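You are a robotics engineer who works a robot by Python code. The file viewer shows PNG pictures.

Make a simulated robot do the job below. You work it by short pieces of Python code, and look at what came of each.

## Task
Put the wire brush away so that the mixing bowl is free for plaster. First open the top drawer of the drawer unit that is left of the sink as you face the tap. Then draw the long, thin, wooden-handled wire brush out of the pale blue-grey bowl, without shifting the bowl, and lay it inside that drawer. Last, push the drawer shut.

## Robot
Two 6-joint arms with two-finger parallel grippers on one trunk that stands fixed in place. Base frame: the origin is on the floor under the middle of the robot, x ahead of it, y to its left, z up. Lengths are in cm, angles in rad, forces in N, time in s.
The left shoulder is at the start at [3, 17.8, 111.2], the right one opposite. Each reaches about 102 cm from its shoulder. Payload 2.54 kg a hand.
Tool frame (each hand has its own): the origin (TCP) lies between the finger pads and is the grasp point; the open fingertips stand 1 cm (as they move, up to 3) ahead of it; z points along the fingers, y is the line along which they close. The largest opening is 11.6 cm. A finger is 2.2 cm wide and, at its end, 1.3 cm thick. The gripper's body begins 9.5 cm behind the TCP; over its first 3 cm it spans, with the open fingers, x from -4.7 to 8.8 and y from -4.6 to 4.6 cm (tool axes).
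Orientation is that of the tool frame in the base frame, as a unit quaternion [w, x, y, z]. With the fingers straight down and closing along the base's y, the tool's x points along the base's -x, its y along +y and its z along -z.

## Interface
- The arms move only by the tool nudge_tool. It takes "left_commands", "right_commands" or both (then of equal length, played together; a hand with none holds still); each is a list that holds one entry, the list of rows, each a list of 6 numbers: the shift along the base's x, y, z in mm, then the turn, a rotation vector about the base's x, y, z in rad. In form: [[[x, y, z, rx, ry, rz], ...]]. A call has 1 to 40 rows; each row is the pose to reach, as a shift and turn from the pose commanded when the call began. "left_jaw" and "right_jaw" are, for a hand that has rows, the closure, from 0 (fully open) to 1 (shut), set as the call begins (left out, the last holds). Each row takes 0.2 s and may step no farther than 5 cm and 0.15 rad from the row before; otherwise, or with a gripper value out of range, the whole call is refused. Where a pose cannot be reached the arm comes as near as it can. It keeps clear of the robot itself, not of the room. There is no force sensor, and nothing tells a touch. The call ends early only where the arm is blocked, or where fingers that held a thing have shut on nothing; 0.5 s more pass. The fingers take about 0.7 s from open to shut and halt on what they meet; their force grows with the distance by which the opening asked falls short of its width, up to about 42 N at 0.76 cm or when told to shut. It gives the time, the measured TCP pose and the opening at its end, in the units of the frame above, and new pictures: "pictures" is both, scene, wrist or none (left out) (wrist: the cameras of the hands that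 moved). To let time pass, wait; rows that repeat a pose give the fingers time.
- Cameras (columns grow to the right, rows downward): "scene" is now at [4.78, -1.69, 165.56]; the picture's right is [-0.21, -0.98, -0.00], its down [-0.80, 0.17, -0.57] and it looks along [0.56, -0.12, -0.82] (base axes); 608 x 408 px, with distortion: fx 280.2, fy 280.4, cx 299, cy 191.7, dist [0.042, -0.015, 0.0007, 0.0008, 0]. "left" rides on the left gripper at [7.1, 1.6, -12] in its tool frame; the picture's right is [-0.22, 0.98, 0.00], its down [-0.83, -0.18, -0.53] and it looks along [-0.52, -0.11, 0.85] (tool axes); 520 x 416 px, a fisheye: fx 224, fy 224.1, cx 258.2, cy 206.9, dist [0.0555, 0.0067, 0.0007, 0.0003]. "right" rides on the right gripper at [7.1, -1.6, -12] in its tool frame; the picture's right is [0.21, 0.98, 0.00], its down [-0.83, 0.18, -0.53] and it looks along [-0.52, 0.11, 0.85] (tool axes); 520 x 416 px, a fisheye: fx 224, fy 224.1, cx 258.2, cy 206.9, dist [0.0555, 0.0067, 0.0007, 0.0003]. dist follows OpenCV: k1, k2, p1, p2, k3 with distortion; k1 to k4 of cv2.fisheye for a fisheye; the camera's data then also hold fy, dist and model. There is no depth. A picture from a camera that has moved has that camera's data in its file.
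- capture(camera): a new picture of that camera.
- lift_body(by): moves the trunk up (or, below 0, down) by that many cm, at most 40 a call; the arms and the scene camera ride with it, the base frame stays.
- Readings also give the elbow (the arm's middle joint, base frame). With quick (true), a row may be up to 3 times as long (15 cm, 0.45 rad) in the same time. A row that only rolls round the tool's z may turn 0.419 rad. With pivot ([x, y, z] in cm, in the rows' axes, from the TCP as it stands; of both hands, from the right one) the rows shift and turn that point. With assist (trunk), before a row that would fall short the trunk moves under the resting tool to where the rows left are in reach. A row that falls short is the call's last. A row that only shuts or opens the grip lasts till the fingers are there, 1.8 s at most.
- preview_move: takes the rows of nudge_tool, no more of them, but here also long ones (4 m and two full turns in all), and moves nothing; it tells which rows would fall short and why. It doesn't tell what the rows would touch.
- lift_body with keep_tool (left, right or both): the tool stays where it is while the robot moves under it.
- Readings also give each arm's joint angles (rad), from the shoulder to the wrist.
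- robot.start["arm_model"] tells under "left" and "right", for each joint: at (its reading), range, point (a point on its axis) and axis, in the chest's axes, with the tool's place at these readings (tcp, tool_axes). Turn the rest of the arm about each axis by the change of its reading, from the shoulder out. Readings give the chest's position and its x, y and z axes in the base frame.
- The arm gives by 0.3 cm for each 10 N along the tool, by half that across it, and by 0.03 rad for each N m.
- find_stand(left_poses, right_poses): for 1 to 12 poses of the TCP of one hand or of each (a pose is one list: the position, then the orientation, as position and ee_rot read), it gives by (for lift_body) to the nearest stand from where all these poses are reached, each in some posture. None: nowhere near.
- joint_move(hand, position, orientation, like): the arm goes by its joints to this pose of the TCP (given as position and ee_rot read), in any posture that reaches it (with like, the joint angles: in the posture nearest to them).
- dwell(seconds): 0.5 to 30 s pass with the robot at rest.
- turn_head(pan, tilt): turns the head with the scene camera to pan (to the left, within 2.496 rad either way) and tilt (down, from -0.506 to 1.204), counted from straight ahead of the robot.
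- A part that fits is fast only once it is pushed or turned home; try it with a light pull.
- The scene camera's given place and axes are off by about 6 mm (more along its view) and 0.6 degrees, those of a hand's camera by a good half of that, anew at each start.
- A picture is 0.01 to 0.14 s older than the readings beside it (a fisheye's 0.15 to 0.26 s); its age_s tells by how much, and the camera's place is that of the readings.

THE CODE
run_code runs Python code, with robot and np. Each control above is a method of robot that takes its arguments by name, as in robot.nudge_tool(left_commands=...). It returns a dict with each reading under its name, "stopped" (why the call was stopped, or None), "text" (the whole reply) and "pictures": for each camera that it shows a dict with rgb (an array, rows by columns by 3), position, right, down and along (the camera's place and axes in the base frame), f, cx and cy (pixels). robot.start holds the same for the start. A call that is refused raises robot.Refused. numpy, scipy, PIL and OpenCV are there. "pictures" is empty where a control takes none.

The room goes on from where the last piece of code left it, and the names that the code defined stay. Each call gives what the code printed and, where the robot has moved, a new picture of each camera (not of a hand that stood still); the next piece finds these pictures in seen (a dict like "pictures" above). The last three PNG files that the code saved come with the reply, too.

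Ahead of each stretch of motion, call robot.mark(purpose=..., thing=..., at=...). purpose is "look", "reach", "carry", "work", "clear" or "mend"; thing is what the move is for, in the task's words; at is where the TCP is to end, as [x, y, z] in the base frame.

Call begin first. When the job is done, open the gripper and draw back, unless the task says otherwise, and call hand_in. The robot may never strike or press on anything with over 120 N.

Request:
begin()

```text
The code runs in /workdir/runs/start0.
clock: 0.0
left_position: [56.16, 10.29, 117.05]
left_ee_rot: [-0.001, 0.0, 1.0, 0.0]
left_grip_width: 11.59
left_joint angles: [-0.138, 0.311, 0.0, 1.656, 0.0, 1.569, 0.138]
left_elbow: [13.52, 16.23, 144.76]
right_position: [46.36, -38.1, 124.03]
right_ee_rot: [0.0, 0.0, 1.0, 0.0]
right_grip_width: 11.6
right_joint angles: [0.438, 0.141, 0.0, 1.492, 0.0, 1.569, -0.438]
right_elbow: [7.64, -19.97, 146.16]
trunk travel left (down, up): [-15.9, 38.1]
chest position: [0.25, -0.09, 111.08]
chest axes: [[1.0, -0.0002, -0.0026], [0.0002, 1.0, 0.0007], [0.0026, -0.0007, 1.0]]
head pan, tilt: [-0.211, 0.963]
at 0 s; pictures: scene, right, left
```

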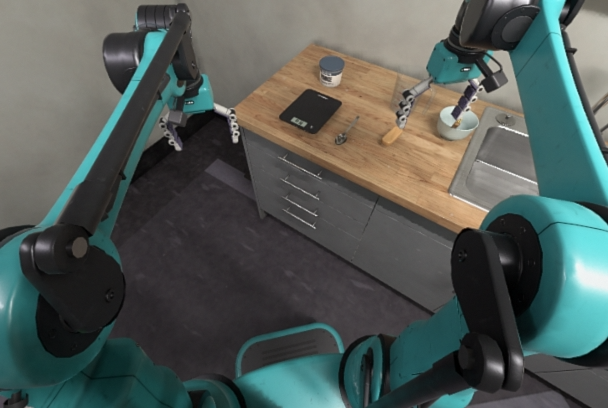

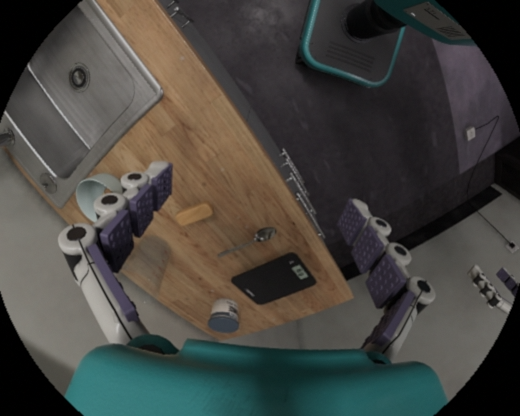

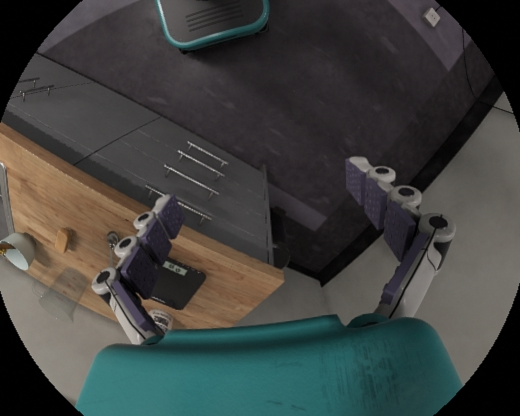

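```python
import pickle, os
from PIL import Image
s=robot.start
for k,v in s.items():
    if k not in('pictures',): print(k, v)
for c,p in s['pictures'].items():
    print(c,{k:v for k,v in p.items() if k!='rgb'})
    Image.fromarray(p['rgb']).resize((p['rgb'].shape[1]*3,p['rgb'].shape[0]*3),Image.LANCZOS).save(f'{c}0.png')
print(os.getcwd(), os.listdir('.'))
```

```text
stopped None
text clock: 0.0
left_position: [56.16, 10.29, 117.05]
left_ee_rot: [-0.001, 0.0, 1.0, 0.0]
left_grip_width: 11.59
left_joint angles: [-0.138, 0.311, 0.0, 1.656, 0.0, 1.569, 0.138]
left_elbow: [13.52, 16.23, 144.76]
right_position: [46.36, -38.1, 124.03]
right_ee_rot: [0.0, 0.0, 1.0, 0.0]
right_grip_width: 11.6
right_joint angles: [0.438, 0.141, 0.0, 1.492, 0.0, 1.569, -0.438]
right_elbow: [7.64, -19.97, 146.16]
trunk travel left (down, up): [-15.9, 38.1]
chest position: [0.25, -0.09, 111.08]
chest axes: [[1.0, -0.0002, -0.0026], [0.0002, 1.0, 0.0007], [0.0026, -0.0007, 1.0]]
head pan, tilt: [-0.211, 0.963]
clock 0.0
left_position [56.16, 10.29, 117.05]
left_ee_rot [-0.001, 0.0, 1.0, 0.0]
left_grip_width 11.59
left_joint angles [-0.138, 0.311, 0.0, 1.656, 0.0, 1.569, 0.138]
left_elbow [13.52, 16.23, 144.76]
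right_position [46.36, -38.1, 124.03]
right_ee_rot [0.0, 0.0, 1.0, 0.0]
right_grip_width 11.6
right_joint angles [0.438, 0.141, 0.0, 1.492, 0.0, 1.569, -0.438]
right_elbow [7.64, -19.97, 146.16]
trunk travel left (down, up) [-15.9, 38.1]
chest position [0.25, -0.09, 111.08]
chest axes [[1.0, -0.0002, -0.0026], [0.0002, 1.0, 0.0007], [0.0026, -0.0007, 1.0]]
head pan, tilt [-0.211, 0.963]
arm_model {'left': {'at': [-0.13806, 0.31137, 0.0, 1.65702, -0.00017, 1.56905, 0.13788], 'range': [[-2.25147, 2.25147], [-0.90757, 1.46608], [0.0, 0.0], [0.48869, 2.9147], [-2.86234, 2.86234], [-2.00713, 2.00713], [-3.00197, 3.00197]], 'point': [[2.75, 17.88, -16.25], [2.71, 17.89, 0.13], [5.9, 17.45, 10.23], [13.35, 16.42, 33.81], [45.57, 11.94, 31.09], [55.47, 10.57, 31.11], [55.5, 10.56, 24.61]], 'axis': [[-0.0026, 0.0007, 1.0], [0.0, 0.0, 0.0], [0.0, 0.0, 0.0], [0.0, 0.0, 0.0], [-0.9905, 0.1376, -0.0027], [0.1376, 0.9905, -0.0001], [-0.0043, 0.0007, 1.0]], 'slides': [False, False, False, False, False, False, False], 'tcp': [55.58, 10.55, 6.62], 'tool_axes': [[-1.0, 0.0002, -0.0043], [0.0003, 1.0, -0.0006], [0.0043, -0.0007, -1.0]]}, 'right': {'at': [0.43843, 0.14102, 0.0, 1.49156, 0.00052, 1.56923, -0.43825], 'range': [[-2.25147, 2.25147], [-0.90757, 1.46608], [0.0, 0.0], [0.48869, 2.9147], [-2.86234, 2.86234], [-2.00713, 2.00713], [-3.00197, 3.00197]], 'point': [[2.75, -17.75, -16.22], [2.71, -17.74, 0.15], [4.03, -18.36, 10.66], [7.12, -19.82, 35.17], [36.57, -33.64, 37.84], [45.62, -37.88, 37.87], [45.65, -37.89, 31.37]], 'axis': [[0.0026, -0.0007, -1.0], [0.0, 0.0, 0.0], [0.0, 0.0, 0.0], [0.0, 0.0, 0.0], [0.9054, -0.4246, 0.0026], [0.4246, 0.9054, 0.0011], [0.0042, -0.0008, -1.0]], 'slides': [False, False, False, False, False, False, False], 'tcp': [45.73, -37.9, 13.37], 'tool_axes':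 [[-1.0, 0.0003, -0.0042], [0.0003, 1.0, -0.0008], [0.0042, -0.0008, -1.0]]}}
scene {'position': array([  4.78,  -1.69, 165.56]), 'right': array([-2.102e-01, -9.776e-01, -1.000e-04]), 'down': array([-0.8047,  0.1731, -0.5678]), 'along': array([ 0.5551, -0.1193, -0.8232]), 'f': 280.2, 'cx': 299.0, 'cy': 191.7, 'fy': 280.4, 'dist': array([ 0.042 , -0.015 ,  0.0007,  0.0008,  0.    ]), 'model': 'radial', 'age_s': 0.048}
right {'position': array([ 39.52, -39.52, 136.13]), 'right': array([-2.146e-01,  9.767e-01,  2.000e-04]), 'down': array([0.826 , 0.1813, 0.5337]), 'along': array([ 0.5213,  0.1146, -0.8457]), 'f': 224.0, 'cx': 258.2, 'cy': 206.9, 'fy': 224.1, 'dist': array([0.0555, 0.0067, 0.0007, 0.0003]), 'model': 'fisheye', 'age_s': 0.225}
left {'position': array([ 49.11,  12.1 , 129.26]), 'right': array([2.170e-01, 9.762e-01, 8.000e-04]), 'down': array([ 0.8256, -0.1839,  0.5335]), 'along': array([ 0.5209, -0.115 , -0.8458]), 'f': 224.0, 'cx': 258.2, 'cy': 206.9, 'fy': 224.1, 'dist': array([0.0555, 0.0067, 0.0007, 0.0003]), 'model': 'fisheye', 'age_s': 0.244}
/workdir/runs/start0 ['now.json', '.link', 'left0.png', '.new', '.mark', '.shown', 'right0.png', 'scene0.png', 'printed.txt', 'pics']
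at 0 s; pictures: scene0.png, right0.png, left0.png
```

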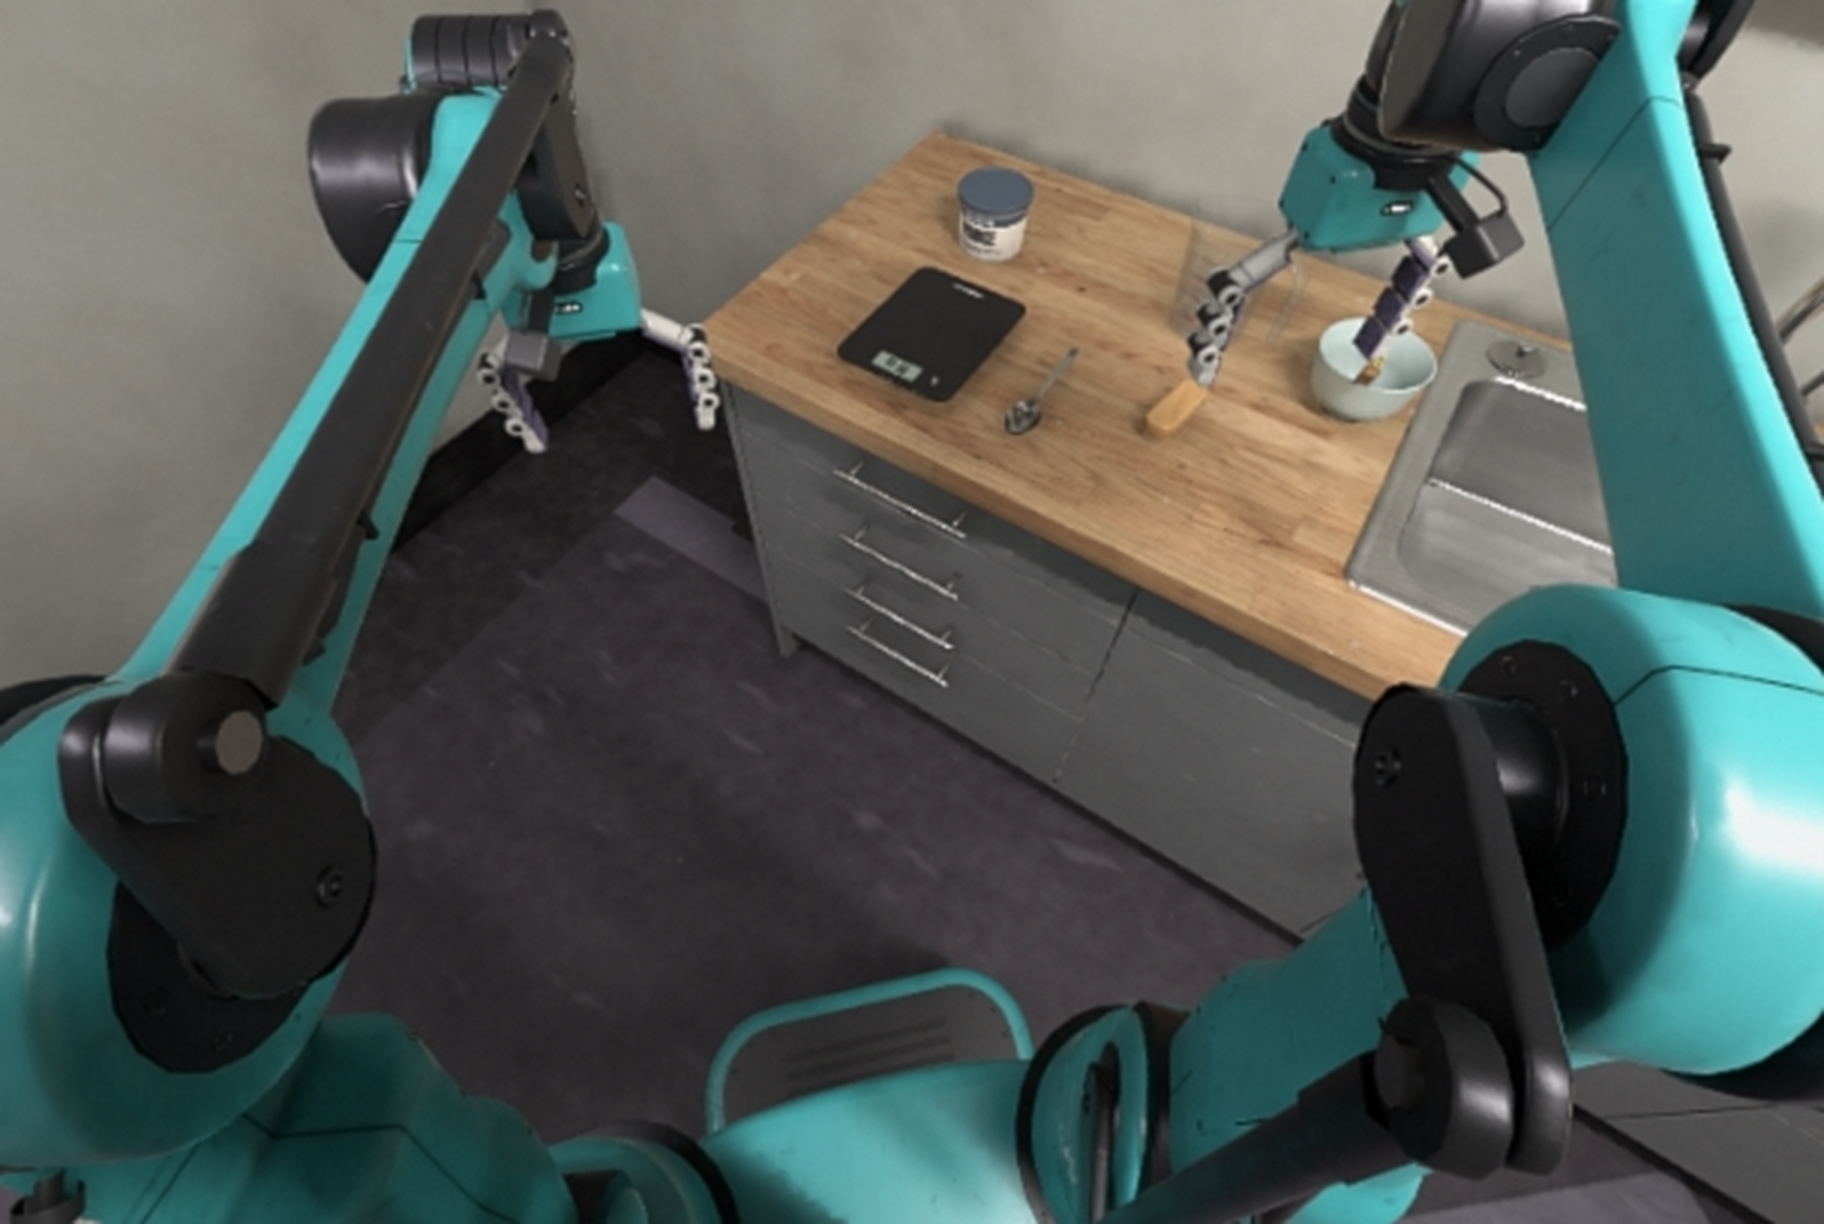

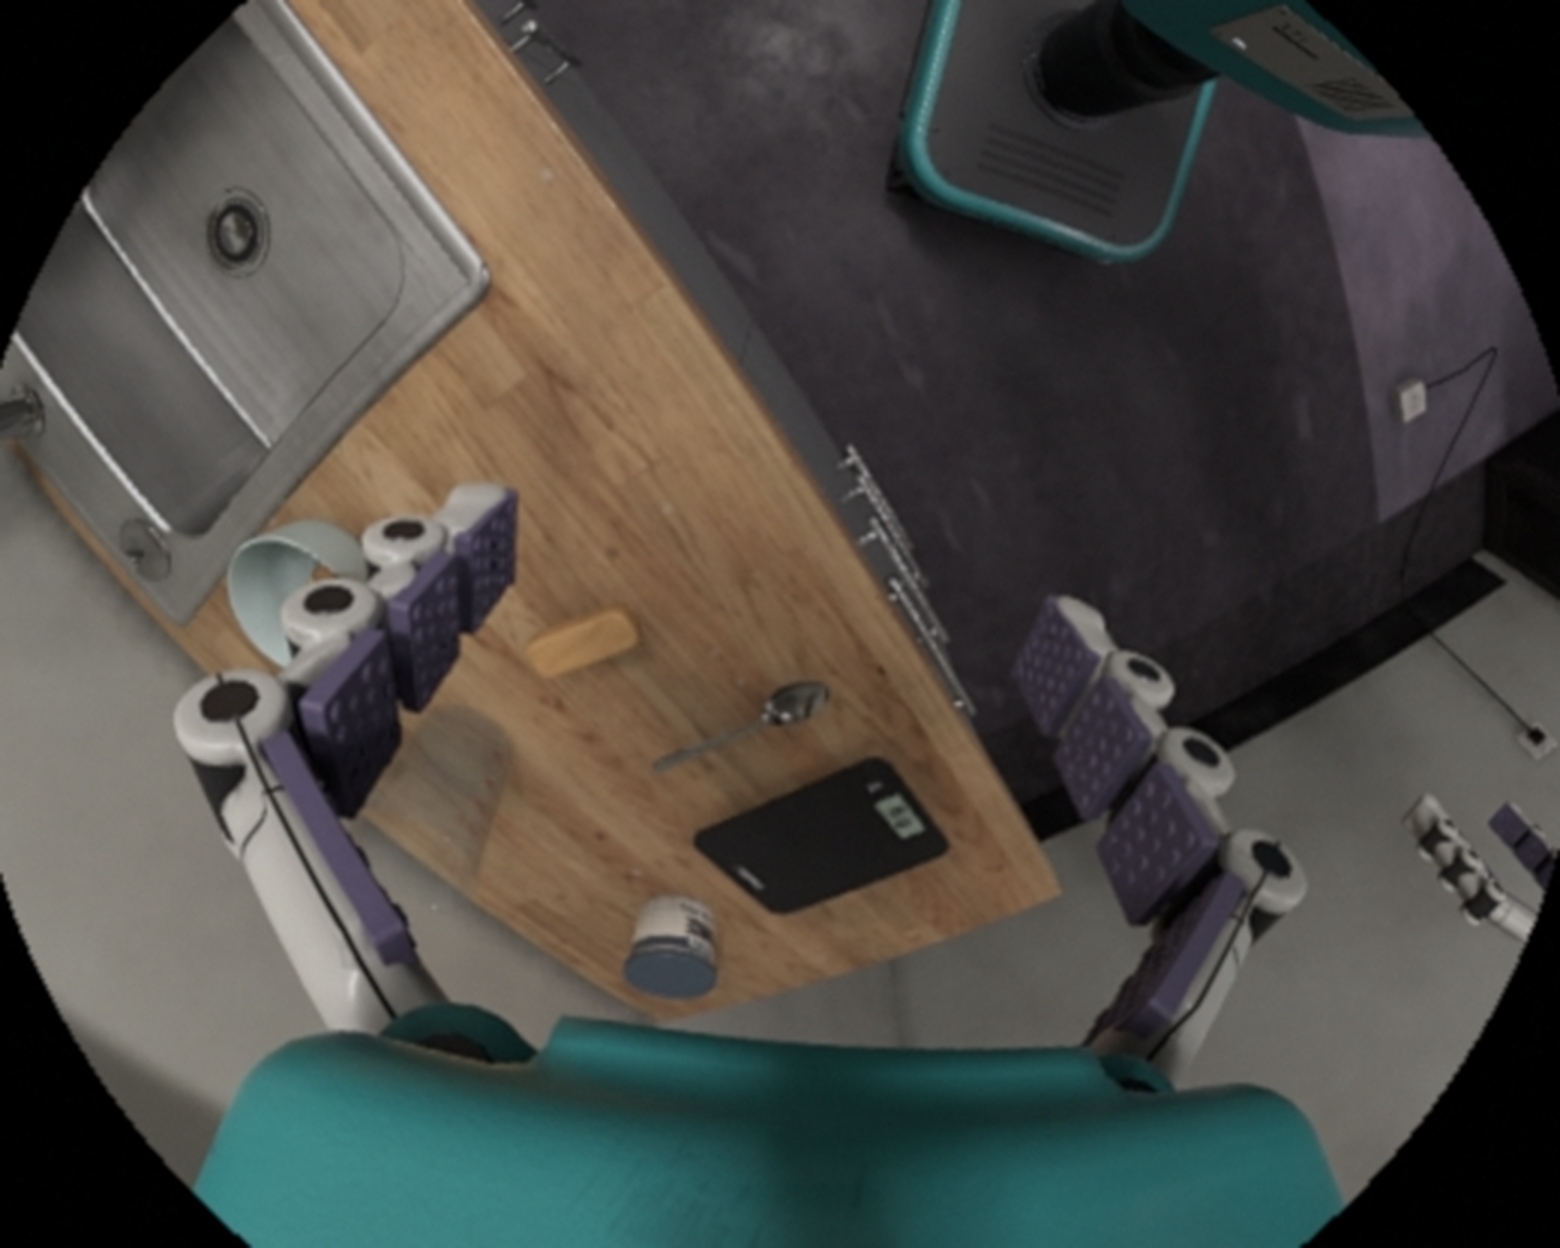

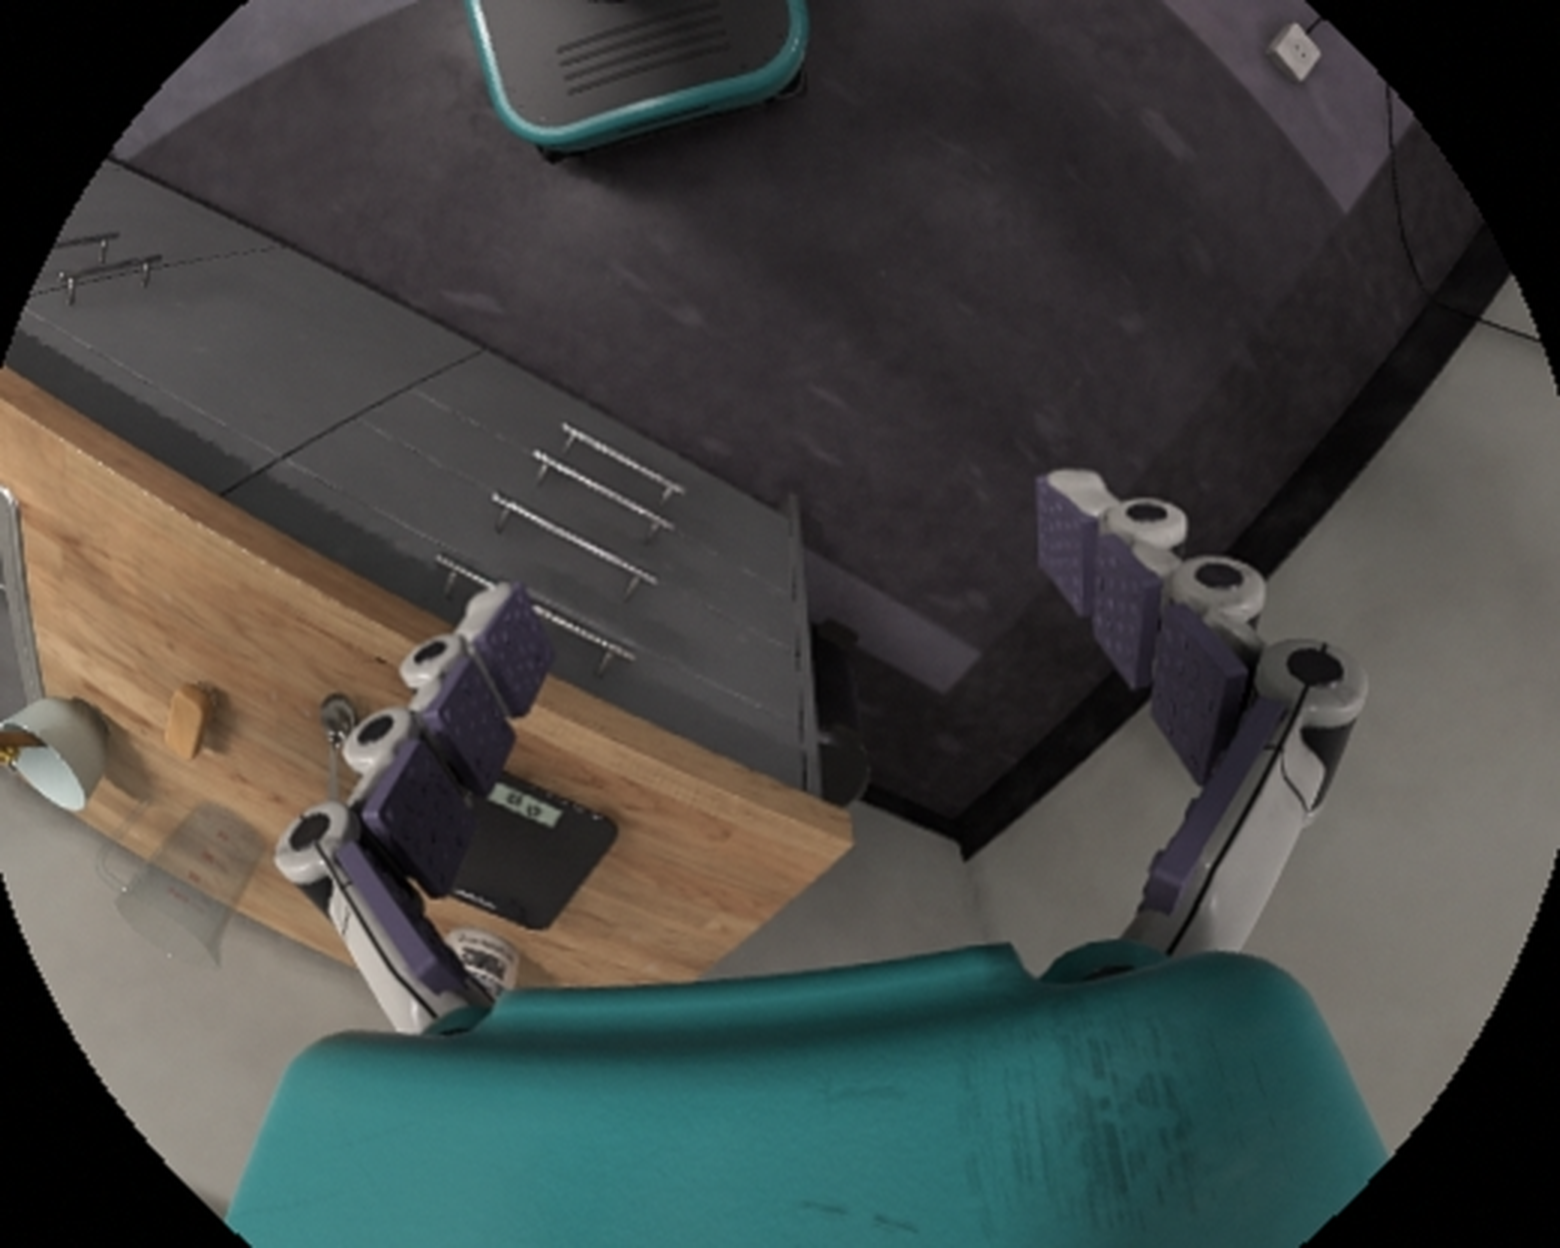

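```python
import cv2
from scipy.spatial.transform import Rotation as Rot, Slerp
np.set_printoptions(precision=3,suppress=True,linewidth=150)
def Kof(p): return np.array([[p['f'],0,p['cx']],[0,p.get('fy',p['f']),p['cy']],[0,0,1.]])
def Rof(p): return np.stack([p['right'],p['down'],p['along']],1)
def ray(p,uv):
    uv=np.array(uv,float).reshape(-1,1,2)
    if p['model']=='fisheye':
        x=(uv[:,0,0]-p['cx'])/p['f'];y=(uv[:,0,1]-p['cy'])/p['fy']
        td=np.hypot(x,y);t=td.copy();k=p['dist']
        for _ in range(20):
            f=t*(1+k[0]*t**2+k[1]*t**4+k[2]*t**6+k[3]*t**8)-td
            t-=f/(1+3*k[0]*t**2+5*k[1]*t**4+7*k[2]*t**6+9*k[3]*t**8)
        d=np.stack([np.sin(t)*x/np.maximum(td,1e-9),np.sin(t)*y/np.maximum(td,1e-9),np.cos(t)],1)
    else:
        n=cv2.undistortPoints(uv,Kof(p),np.array(p['dist']))[:,0]
        d=np.c_[n,np.ones(len(n))]
    d=d@Rof(p).T
    d/=np.linalg.norm(d,axis=1)[:,None]
    return d[0] if len(d)==1 else d
def proj(p,X):
    X=np.array(X,float).reshape(-1,3)
    c=(X-p['position'])@Rof(p)
    if p['model']=='fisheye':
        r=np.hypot(c[:,0],c[:,1]);t=np.arctan2(r,c[:,2]);k=p['dist']
        td=t*(1+k[0]*t**2+k[1]*t**4+k[2]*t**6+k[3]*t**8)
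        o=np.stack([p['cx']+p['f']*td*c[:,0]/np.maximum(r,1e-9),p['cy']+p['fy']*td*c[:,1]/np.maximum(r,1e-9)],1)
    else:
        o=cv2.projectPoints(c.reshape(-1,1,3),np.zeros(3),np.zeros(3),Kof(p),np.array(p['dist']))[0][:,0]
    return o[0] if len(o)==1 else o
def onz(p,uv,z):
    d=ray(p,uv);return p['position']+d*(z-p['position'][2])/d[2]
def tri(obs):
    A=np.zeros((3,3));b=np.zeros(3)
    for p,uv in obs:
        d=ray(p,uv);M=np.eye(3)-np.outer(d,d);A+=M;b+=M@p['position']
    X=np.linalg.solve(A,b)
    return X,[np.round(proj(p,X)-np.array(uv),1) for p,uv in obs]
def crop(p,x0,y0,x1,y1,sc,name,pts=None,gain=1.0):
    im=p['rgb'][y0:y1,x0:x1].astype(float)*gain
    im=cv2.resize(np.clip(im,0,255).astype(np.uint8),None,fx=sc,fy=sc,interpolation=cv2.INTER_CUBIC)
    for x in range((x0//10+1)*10,x1,10):
        X=int((x-x0+.5)*sc);cv2.line(im,(X,0),(X,8),(255,255,0),1);cv2.putText(im,str(x),(X-12,20),0,.4,(255,255,0),1)
    for y in range((y0//10+1)*10,y1,10):
        Y=int((y-y0+.5)*sc);cv2.line(im,(0,Y),(8,Y),(255,255,0),1);cv2.putText(im,str(y),(10,Y+4),0,.4,(255,255,0),1)
    if pts is not None:
        for q in np.array(proj(p,pts)).reshape(-1,2):
            cv2.circle(im,(int((q[0]-x0+.5)*sc),int((q[1]-y0+.5)*sc)),2,(255,0,0),-1)
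    Image.fromarray(im).save(name)
S0,R0,L0=[robot.start['pictures'][k] for k in('scene','right','left')]
def b(u,v): return ((u+.5)/3-.5,(v+.5)/3-.5)
print('counter corner',tri([(S0,b(700,322)),(R0,b(1061,890)),(L0,b(851,846))]))
print('sink corner',tri([(S0,b(1348,580)),(R0,b(490,275)),(L0,b(12,490))]))
print('scale lcd',tri([(S0,b(898,367)),(R0,b(900,815)),(L0,b(524,805))]))
print('handle L',tri([(S0,b(836,471)),(R0,b(972,712)),(L0,b(634,657))]))
print('handle R',tri([(S0,b(966,536)),(R0,b(893,580)),(L0,b(438,557))]))
print('handle2 L',tri([(S0,b(842,536)),(L0,b(657,581))]))
print('handle2 R',tri([(S0,b(957,598)),(L0,b(493,496))]))
print('spoon',tri([(S0,b(1022,415)),(R0,b(798,703)),(L0,b(338,717))]))
print('scrub',tri([(S0,b(1177,405)),(R0,b(582,643)),(L0,b(186,720))]))
crop(S0,420,80,500,150,12,'a.png');crop(L0,0,215,90,330,9,'b.png',gain=1.4);crop(R0,60,160,180,310,7,'c.png',gain=1.3)
```

```text
counter corner (array([96.074,  6.7  , 93.081]), [array([-4.5,  5.2]), array([-1.2,  2. ]), array([-6.2,  4.6])])
sink corner (array([ 44.495, -58.262,  90.727]), [array([-2.8,  1.1]), array([-2. , -2.5]), array([-0.6,  2.1])])
scale lcd (array([ 84.637, -17.855,  93.195]), [array([-2.6,  0.8]), array([-1.5, -0.7]), array([-2.4,  1.3])])
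handle L (array([80.502, -8.587, 80.41 ]), [array([-2.1,  0.8]), array([-0.8, -0.7]), array([-2.1,  1.7])])
handle R (array([ 66.52 , -22.649,  80.399]), [array([-2.9,  0.4]), array([-1.6, -1.5]), array([-2.4,  1.4])])
handle2 L (array([81.938, -9.212, 63.592]), [array([-0.8,  1.3]), array([-1. ,  1.7])])
handle2 R (array([ 67.23 , -23.537,  64.125]), [array([-0.5,  1. ]), array([-0.7,  1.2])])
spoon (array([ 73.244, -30.679,  92.924]), [array([-2.6,  1.3]), array([-1.8, -1.2]), array([-2.1,  2.3])])
scrub (array([ 70.226, -48.701,  93.787]), [array([-3.1,  1.1]), array([-2.4, -2.4]), array([-1.5,  2.3])])
at 0 s; pictures: a.png, b.png, c.png
```

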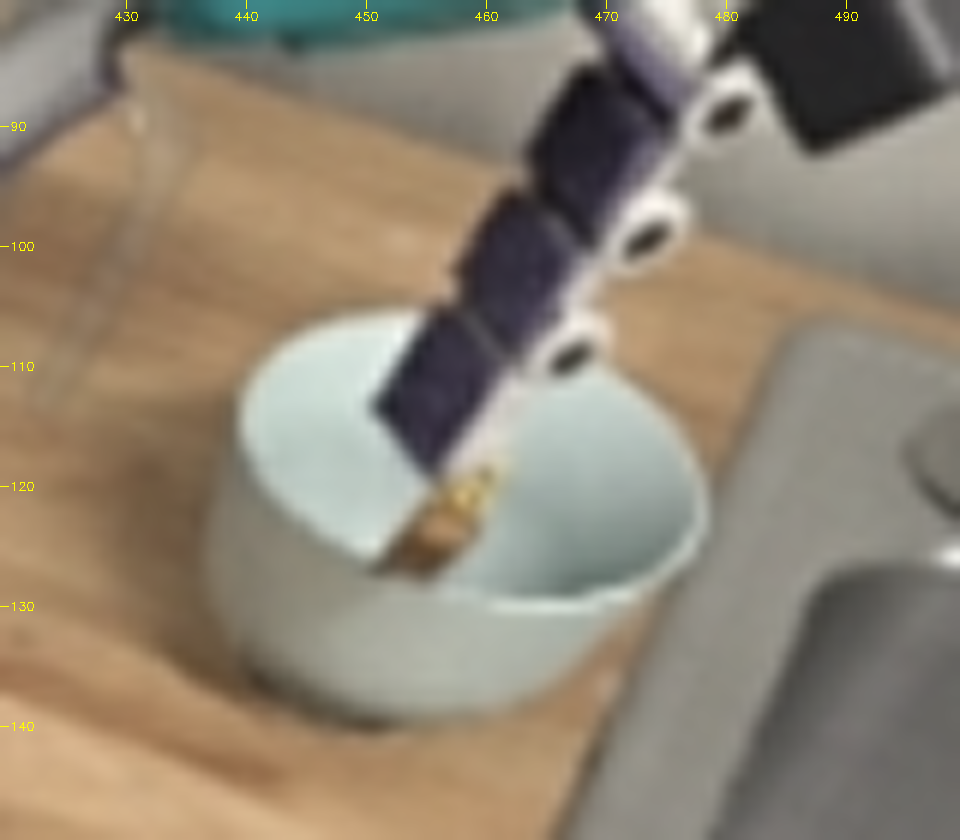

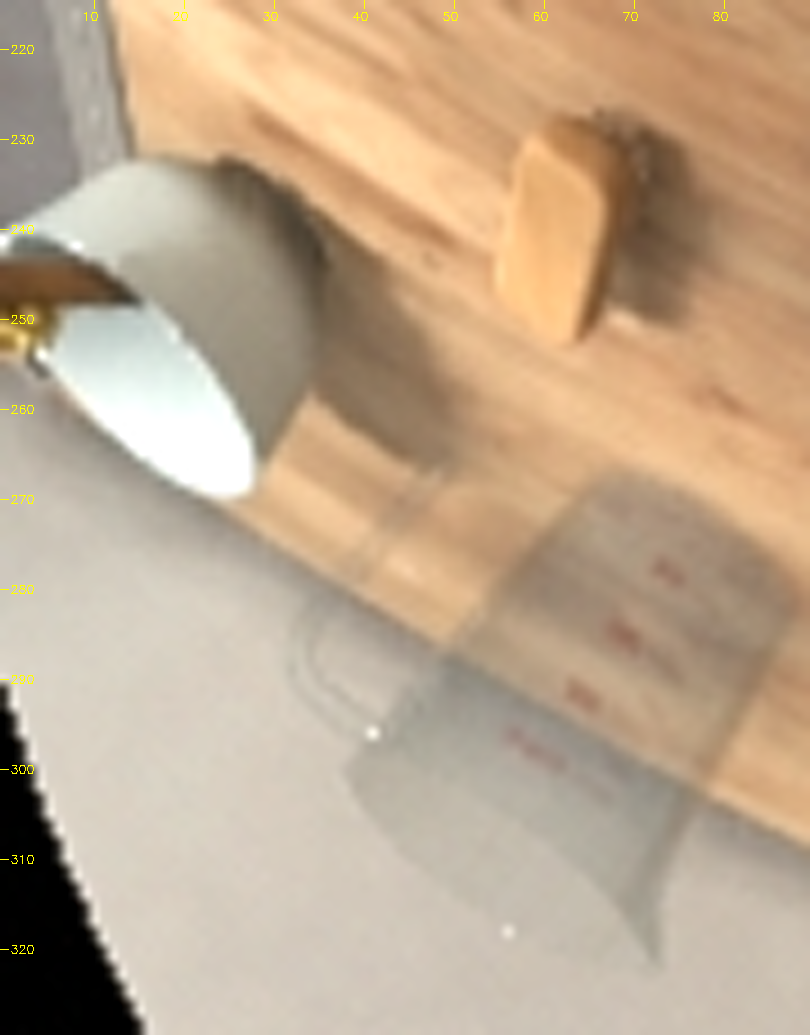

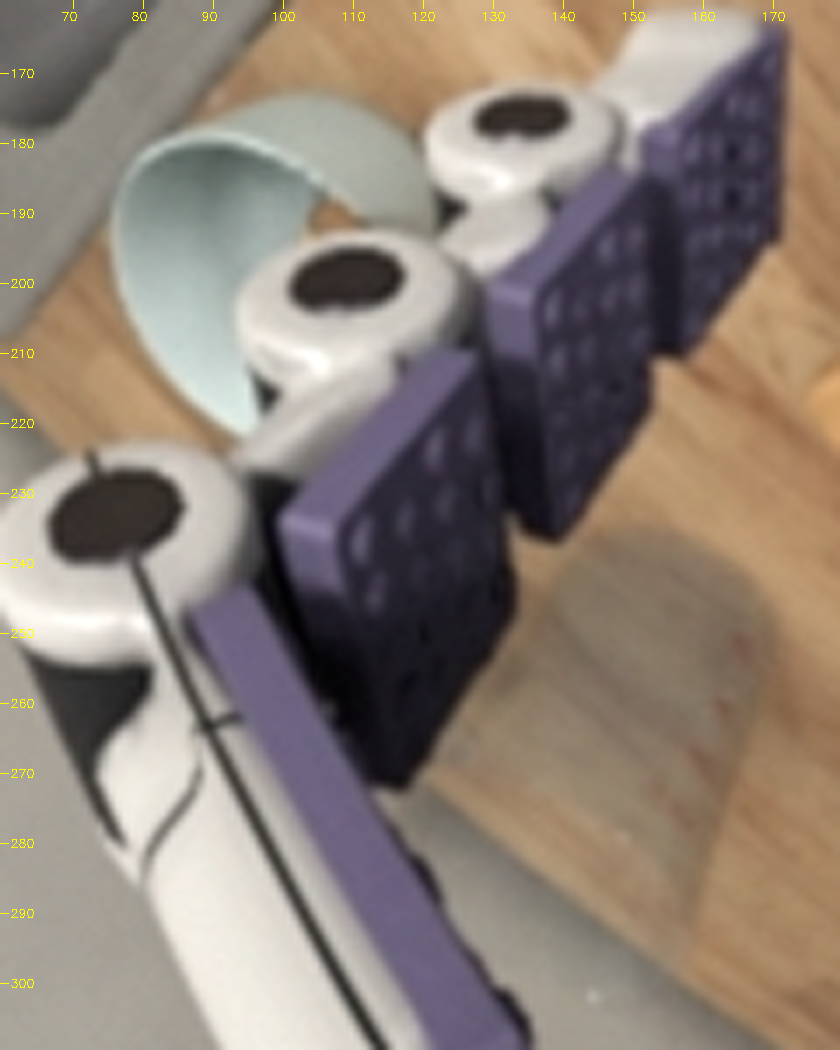

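```python
def plane_view(p,O,U,V,ur,vr,res=0.1):
    us=np.arange(ur[0],ur[1],res);vs=np.arange(vr[0],vr[1],res)
    uu,vv=np.meshgrid(us,vs)
    X=np.array(O)+uu[...,None]*np.array(U)+vv[...,None]*np.array(V)
    q=proj(p,X.reshape(-1,3)).reshape(len(vs),len(us),2).astype(np.float32)
    return cv2.remap(p['rgb'],q[...,0],q[...,1],cv2.INTER_CUBIC)
U=np.array([-1,-1,0])/2**.5;N=np.array([-1,1,0])/2**.5
ims=[plane_view(p,[96,6.7,92],U,N,(-10,130),(-70,10),0.16) for p in(S0,R0,L0)]
Image.fromarray(np.vstack(ims)).save('a.png')
crop(S0,225,80,385,240,7,'b.png',gain=1.3);crop(L0,135,130,295,320,7,'c.png',gain=1.5)
```

```text
at 0 s; pictures: a.png, b.png, c.png
```

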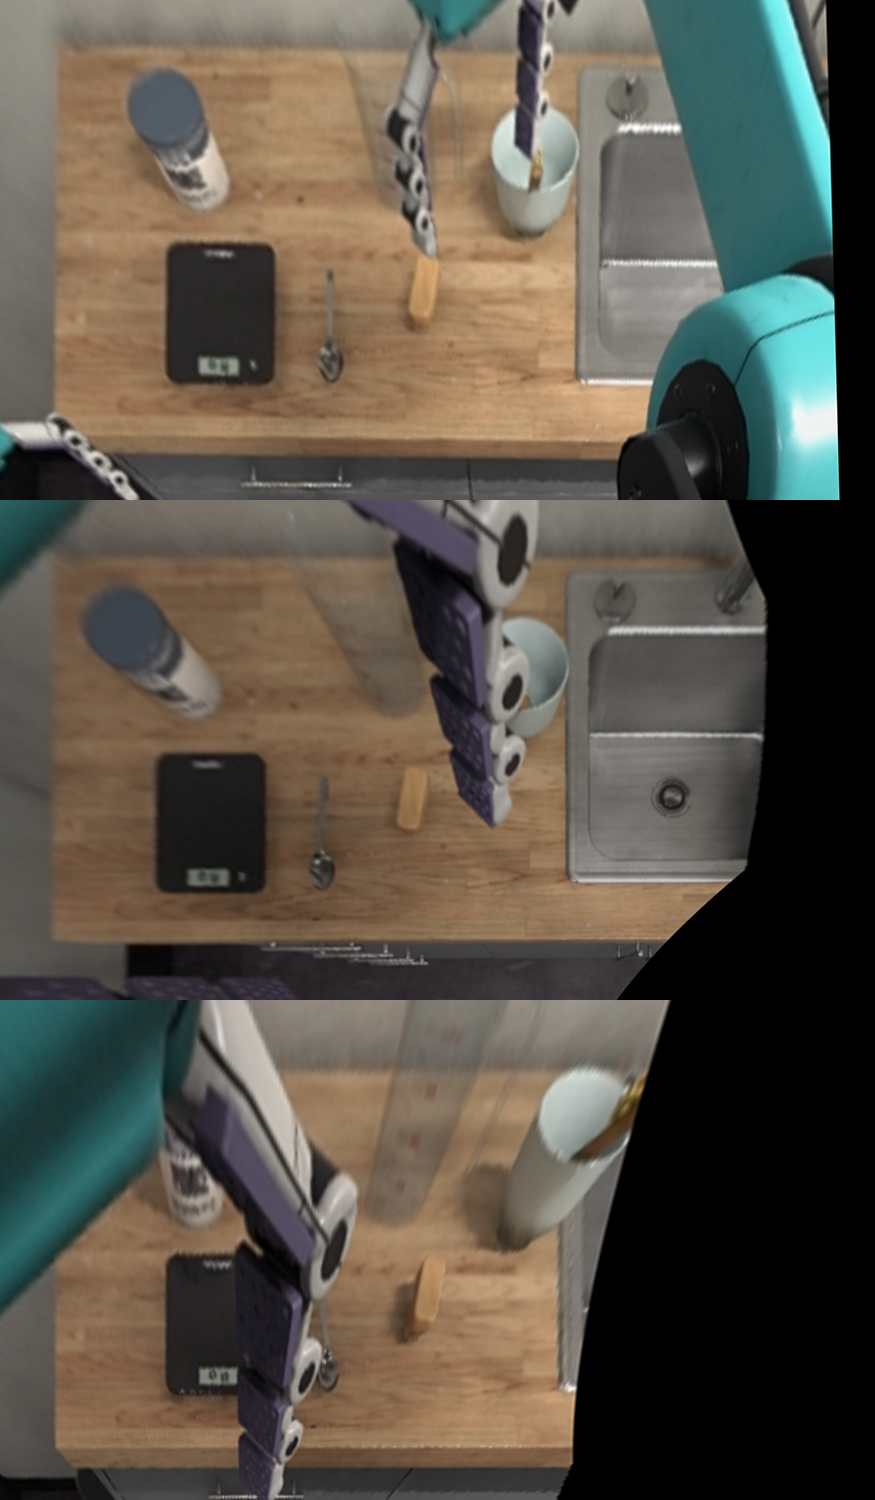

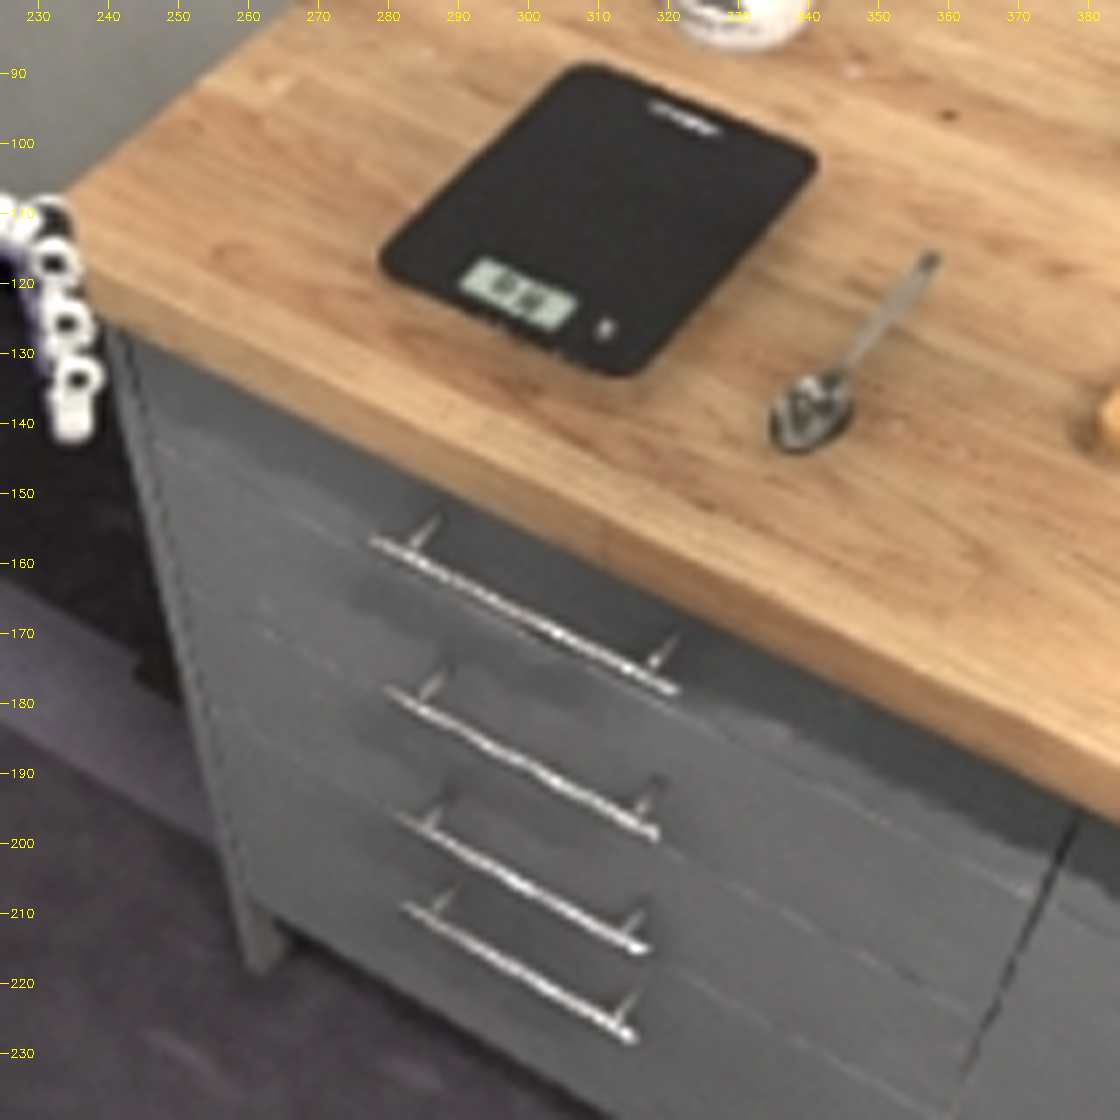

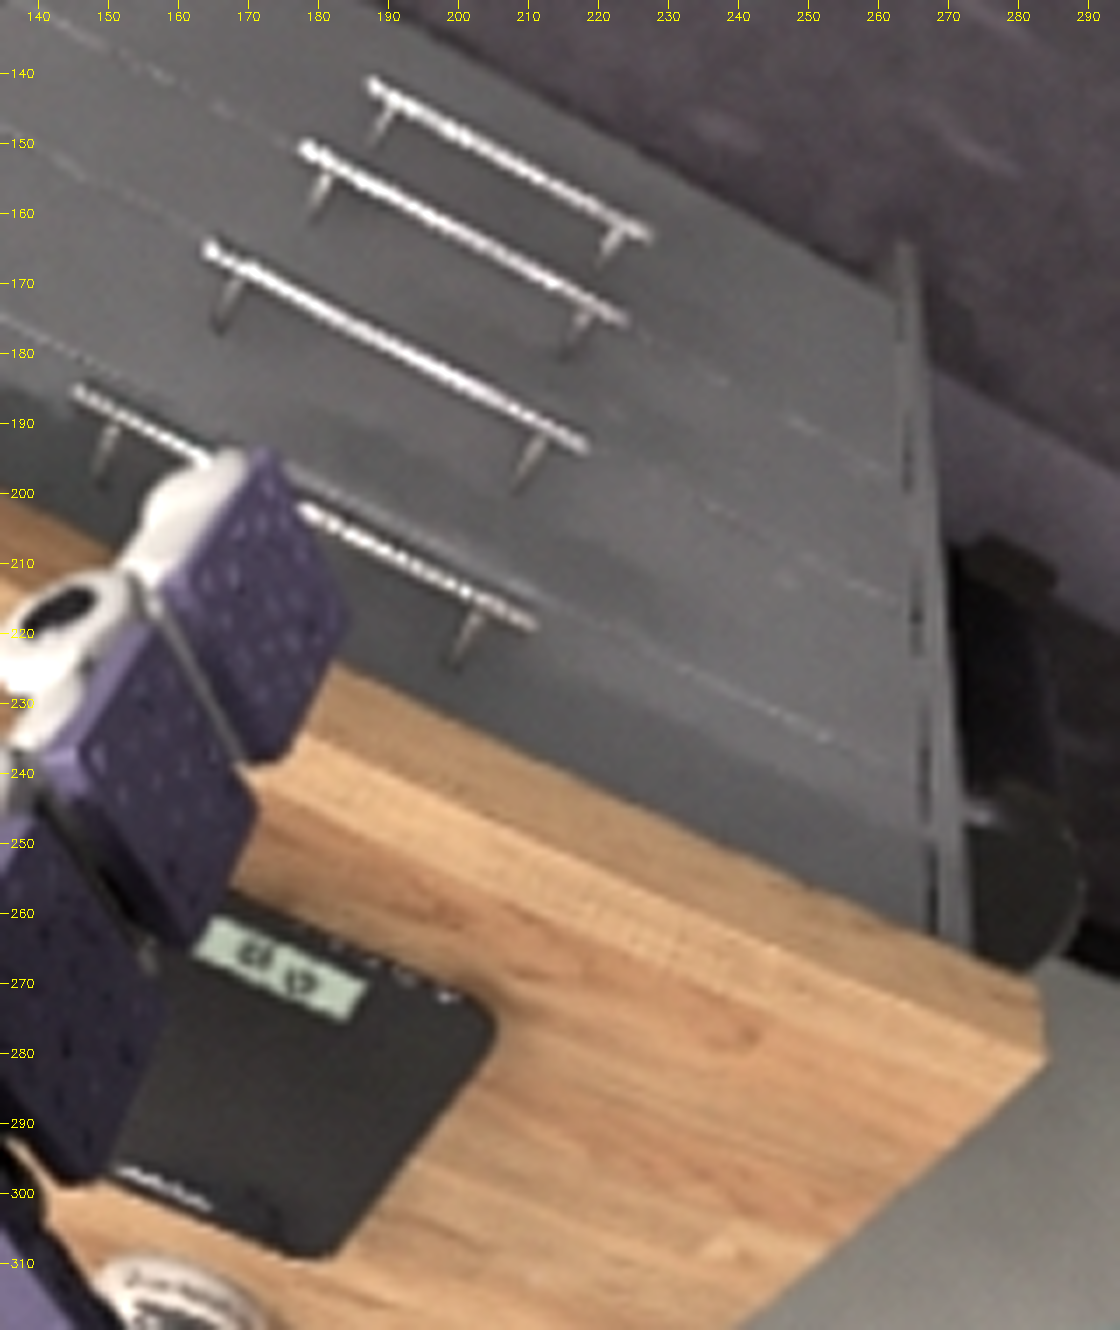

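```python
from scipy.optimize import least_squares
def cp(x0,y0,sc): return lambda X,Y:(x0+(X+.5)/sc-.5,y0+(Y+.5)/sc-.5)
cs=cp(225,80,7);cl=cp(135,130,7)
# texture matches on the counter plane
O0=np.array([96,6.7,92.]);res=0.16
pv=[plane_view(p,O0,U,N,(-10,130),(-70,10),res) for p in(S0,R0,L0)]
def hp(im):
    g=cv2.cvtColor(im,cv2.COLOR_RGB2GRAY).astype(np.float32)
    return cv2.GaussianBlur(g,(0,0),1.5)-cv2.GaussianBlur(g,(0,0),10)
def woodmask(im):
    f=im.astype(float);return ((f[...,0]>f[...,2]*1.35)&(f[...,0]>100)).astype(np.uint8)
G=[hp(i) for i in pv];W=[woodmask(i) for i in pv]
def pv2uv(p,x,y): return proj(p,O0+(-10+x*res)*U+(-70+y*res)*N)
tex=[];h=18;sr=26
for y in range(75,420,22):
  for x in range(80,640,22):
    if 370<x<465 and 235<y<355: continue
    if 290<x<470 and y<240: continue
    if W[1][y-h-5:y+h+5,x-h-5:x+h+5].mean()<0.99: continue
    t=G[1][y-h:y+h+1,x-h:x+h+1];ob=[('R0',pv2uv(R0,x,y))]
    for k,nm,p in((0,'S0',S0),(2,'L0',L0)):
        r=cv2.matchTemplate(G[k][y-h-sr:y+h+sr+1,x-h-sr:x+h+sr+1],t,cv2.TM_CCOEFF_NORMED)
        _,mx,_,loc=cv2.minMaxLoc(r);dx,dy=loc[0]-sr,loc[1]-sr
        if mx>0.78 and W[k][y+dy-h:y+dy+h,x+dx-h:x+dx+h].mean()>0.99:
            ob.append((nm,pv2uv(p,x+dx,y+dy)))
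    if len(ob)>1: tex.append(ob)
print(len(tex),sum(len(o)==3 for o in tex))
PIC={'S0':('scene',S0),'R0':('right',R0),'L0':('left',L0)}
def corr(p,e):
    q=dict(p);R=Rof(p);q['position']=p['position']+R@e[:3]
    R2=R@Rot.from_rotvec(e[3:]).as_matrix();q['right'],q['down'],q['along']=R2.T;return q
hS=[(cs(371,540),cs(680,691)),(cs(386,689),cs(660,835)),(cs(396,815),cs(648,950)),(cs(403,904),cs(636,1039))]
hL=[(cl(539,627),cl(73,388)),(cl(590,449),cl(203,247)),(cl(627,321),cl(299,146)),(cl(653,238),cl(367,83))]
free=[[('S0',cs(518,294)),('R0',b(900,815)),('L0',cl(279,969))],
      [('S0',cs(685,118)),('R0',b(750,878)),('L0',cl(165,1187))],
      [('S0',cs(605,328)),('R0',b(874,786))]]
tex.append([('R0',b(1061,890)),('L0',cl(1049,1057))])
cams=['scene','right','left']
def resid(x):
    E={c:x[6*i:6*i+6] for i,c in enumerate(cams)}
    P={k:corr(p,E[c]) for k,(c,p) in PIC.items()}
    zc,hx,hy,ang,hl=x[18:23];hz=x[23:27]
    r=[]
    for c in cams:
        k=1 if c=='scene' else .55
        r+=list(E[c][:3]/(0.4*k)/np.array([1,1,1.5]))+list(E[c][3:]/(0.007*k))
    u=np.array([np.cos(ang),np.sin(ang),0])
    for i in range(4):
        for j,sg in enumerate((-1,1)):
            X=np.array([hx,hy,hz[i]])+sg*hl/2*u
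            r+=list((proj(P['S0'],X)-hS[i][j])/.5)+list((proj(P['L0'],X)-hL[i][j])/.5)
            if i==0: r+=list((proj(P['R0'],X)-[b(972,712),b(893,580)][j])/1.)
    for ob in tex:
        X=np.mean([onz(P[k],uv,zc) for k,uv in ob],0)
        for k,uv in ob: r+=list((proj(P[k],X)-uv)/.8)
    for ob in free:
        X,_=tri([(P[k],uv) for k,uv in ob])
        for k,uv in ob: r+=list((proj(P[k],X)-uv)/.5)
    return np.array(r)
x0=np.r_[np.zeros(18),92,73.5,-15.6,-3*np.pi/4,20,80,64,48,32]
sol=least_squares(resid,x0,loss='soft_l1',x_scale=np.r_[np.tile([1,1,1,.01,.01,.01],3),1,1,1,.01,1,1,1,1,1],max_nfev=25)
x=sol.x;print(x[:18].reshape(3,6));print(x[18:],np.degrees(x[21]));print(np.sqrt(np.mean(sol.fun**2)),np.median(abs(sol.fun)))
print(np.sqrt(np.diag(np.linalg.inv(sol.jac.T@sol.jac)))[18:])
E={c:x[6*i:6*i+6] for i,c in enumerate(cams)}
```

```text
73 45
[[-0.532 -0.003  0.57  -0.004 -0.004 -0.01 ]
 [-0.073 -0.178  0.033  0.002 -0.001  0.001]
 [ 0.012  0.115 -0.261 -0.002  0.001 -0.001]]
[ 91.042  73.7   -15.287  -2.346  20.238  79.948  65.716  51.434  38.988] -134.38963359022236
0.37355684609014095 0.11588308678956238
[0.416 0.373 0.252 0.006 0.194 0.519 0.636 0.774 0.893]
at 0 s; pictures: none, as the robot has not moved
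```

```python
Sc,Rc,Lc=corr(S0,E['scene']),corr(R0,E['right']),corr(L0,E['left'])
zc=91.04
ang=x[21];U=np.array([np.cos(ang),np.sin(ang),0]);N=np.array([U[1],-U[0],0]);print(U,N)
H=np.array([73.7,-15.287,79.95]);Z=np.array([0,0,1.])
O=np.array([H[0],H[1],0])
def uvz(X): X=np.array(X)-O;return np.array([X@U,X@N,X[...,2]]).T
def xyz(u,n,z): return O+u*U+n*N+z*Z
# counter edge in right picture
im=plane_view(Rc,O+zc*Z,U,N,(-28,60),(-6,6),0.1).astype(float)
rb=im[...,0]-im[...,2];g=np.diff(cv2.GaussianBlur(im[...,0],(0,0),2),axis=0);e=g.argmin(0)*.1-6+.05
us=np.arange(len(e))*.1-28;pf=np.polyfit(us,e,1);print('edge R',np.degrees(pf[0]),pf[1],np.std(e-np.polyval(pf,us)))
ca=cp(420,80,12);cb=cp(0,215,9);cc=cp(60,160,7)
rimS=[ca(*q) for q in [(240,420),(270,355),(340,318),(410,310),(620,375),(680,440),(708,510),(680,565),(610,598),(530,607),(460,594),(340,548),(270,490)]]
rimL=[cb(*q) for q in [(20,236),(80,248),(140,297),(200,362),(245,430),(255,480),(225,498),(170,482),(110,438),(60,385)]]
rimR=[cc(*q) for q in [(365,222),(320,182),(270,148),(210,132),(150,150),(117,200),(115,260),(145,335),(200,405),(245,437)]]
def rr(v):
    r=[]
    for p,pts in((Sc,rimS),(Lc,rimL),(Rc,rimR)):
        for uv in pts: r.append(np.linalg.norm(onz(p,uv,v[2])[:2]-v[:2])-v[3])
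    return r
so=least_squares(rr,[66,-68,100,6]);print('bowl rim',so.x,np.std(so.fun),uvz(so.x[:3]))
BOWL=so.x
print('jug spout',uvz(tri([(Lc,cb(660,965)),(Rc,cc(680,970)),(Sc,b(1193,218))])[0]))
print('jug base',uvz(onz(Rc,cc(660,600),zc)),uvz(onz(Lc,cb(690,545),zc)))
ims=[plane_view(p,O+zc*Z,U,N,(-40,100),(-70,10),0.16) for p in(Sc,Rc,Lc)]
Image.fromarray(np.vstack(ims)).save('a.png')
```

```text
[-0.7   -0.715  0.   ] [-0.715  0.7    0.   ]
edge R 0.16177163130487857 1.0073523743750137 1.1495146359139095
bowl rim [ 68.706 -69.975  99.41    6.209] 0.15756413300613478 [ 42.573 -34.688  99.41 ]
jug spout [ 16.272 -40.263 105.1  ]
jug base [ 23.362 -40.297  91.04 ] [ 22.783 -40.027  91.04 ]
at 0 s; pictures: a.png
```

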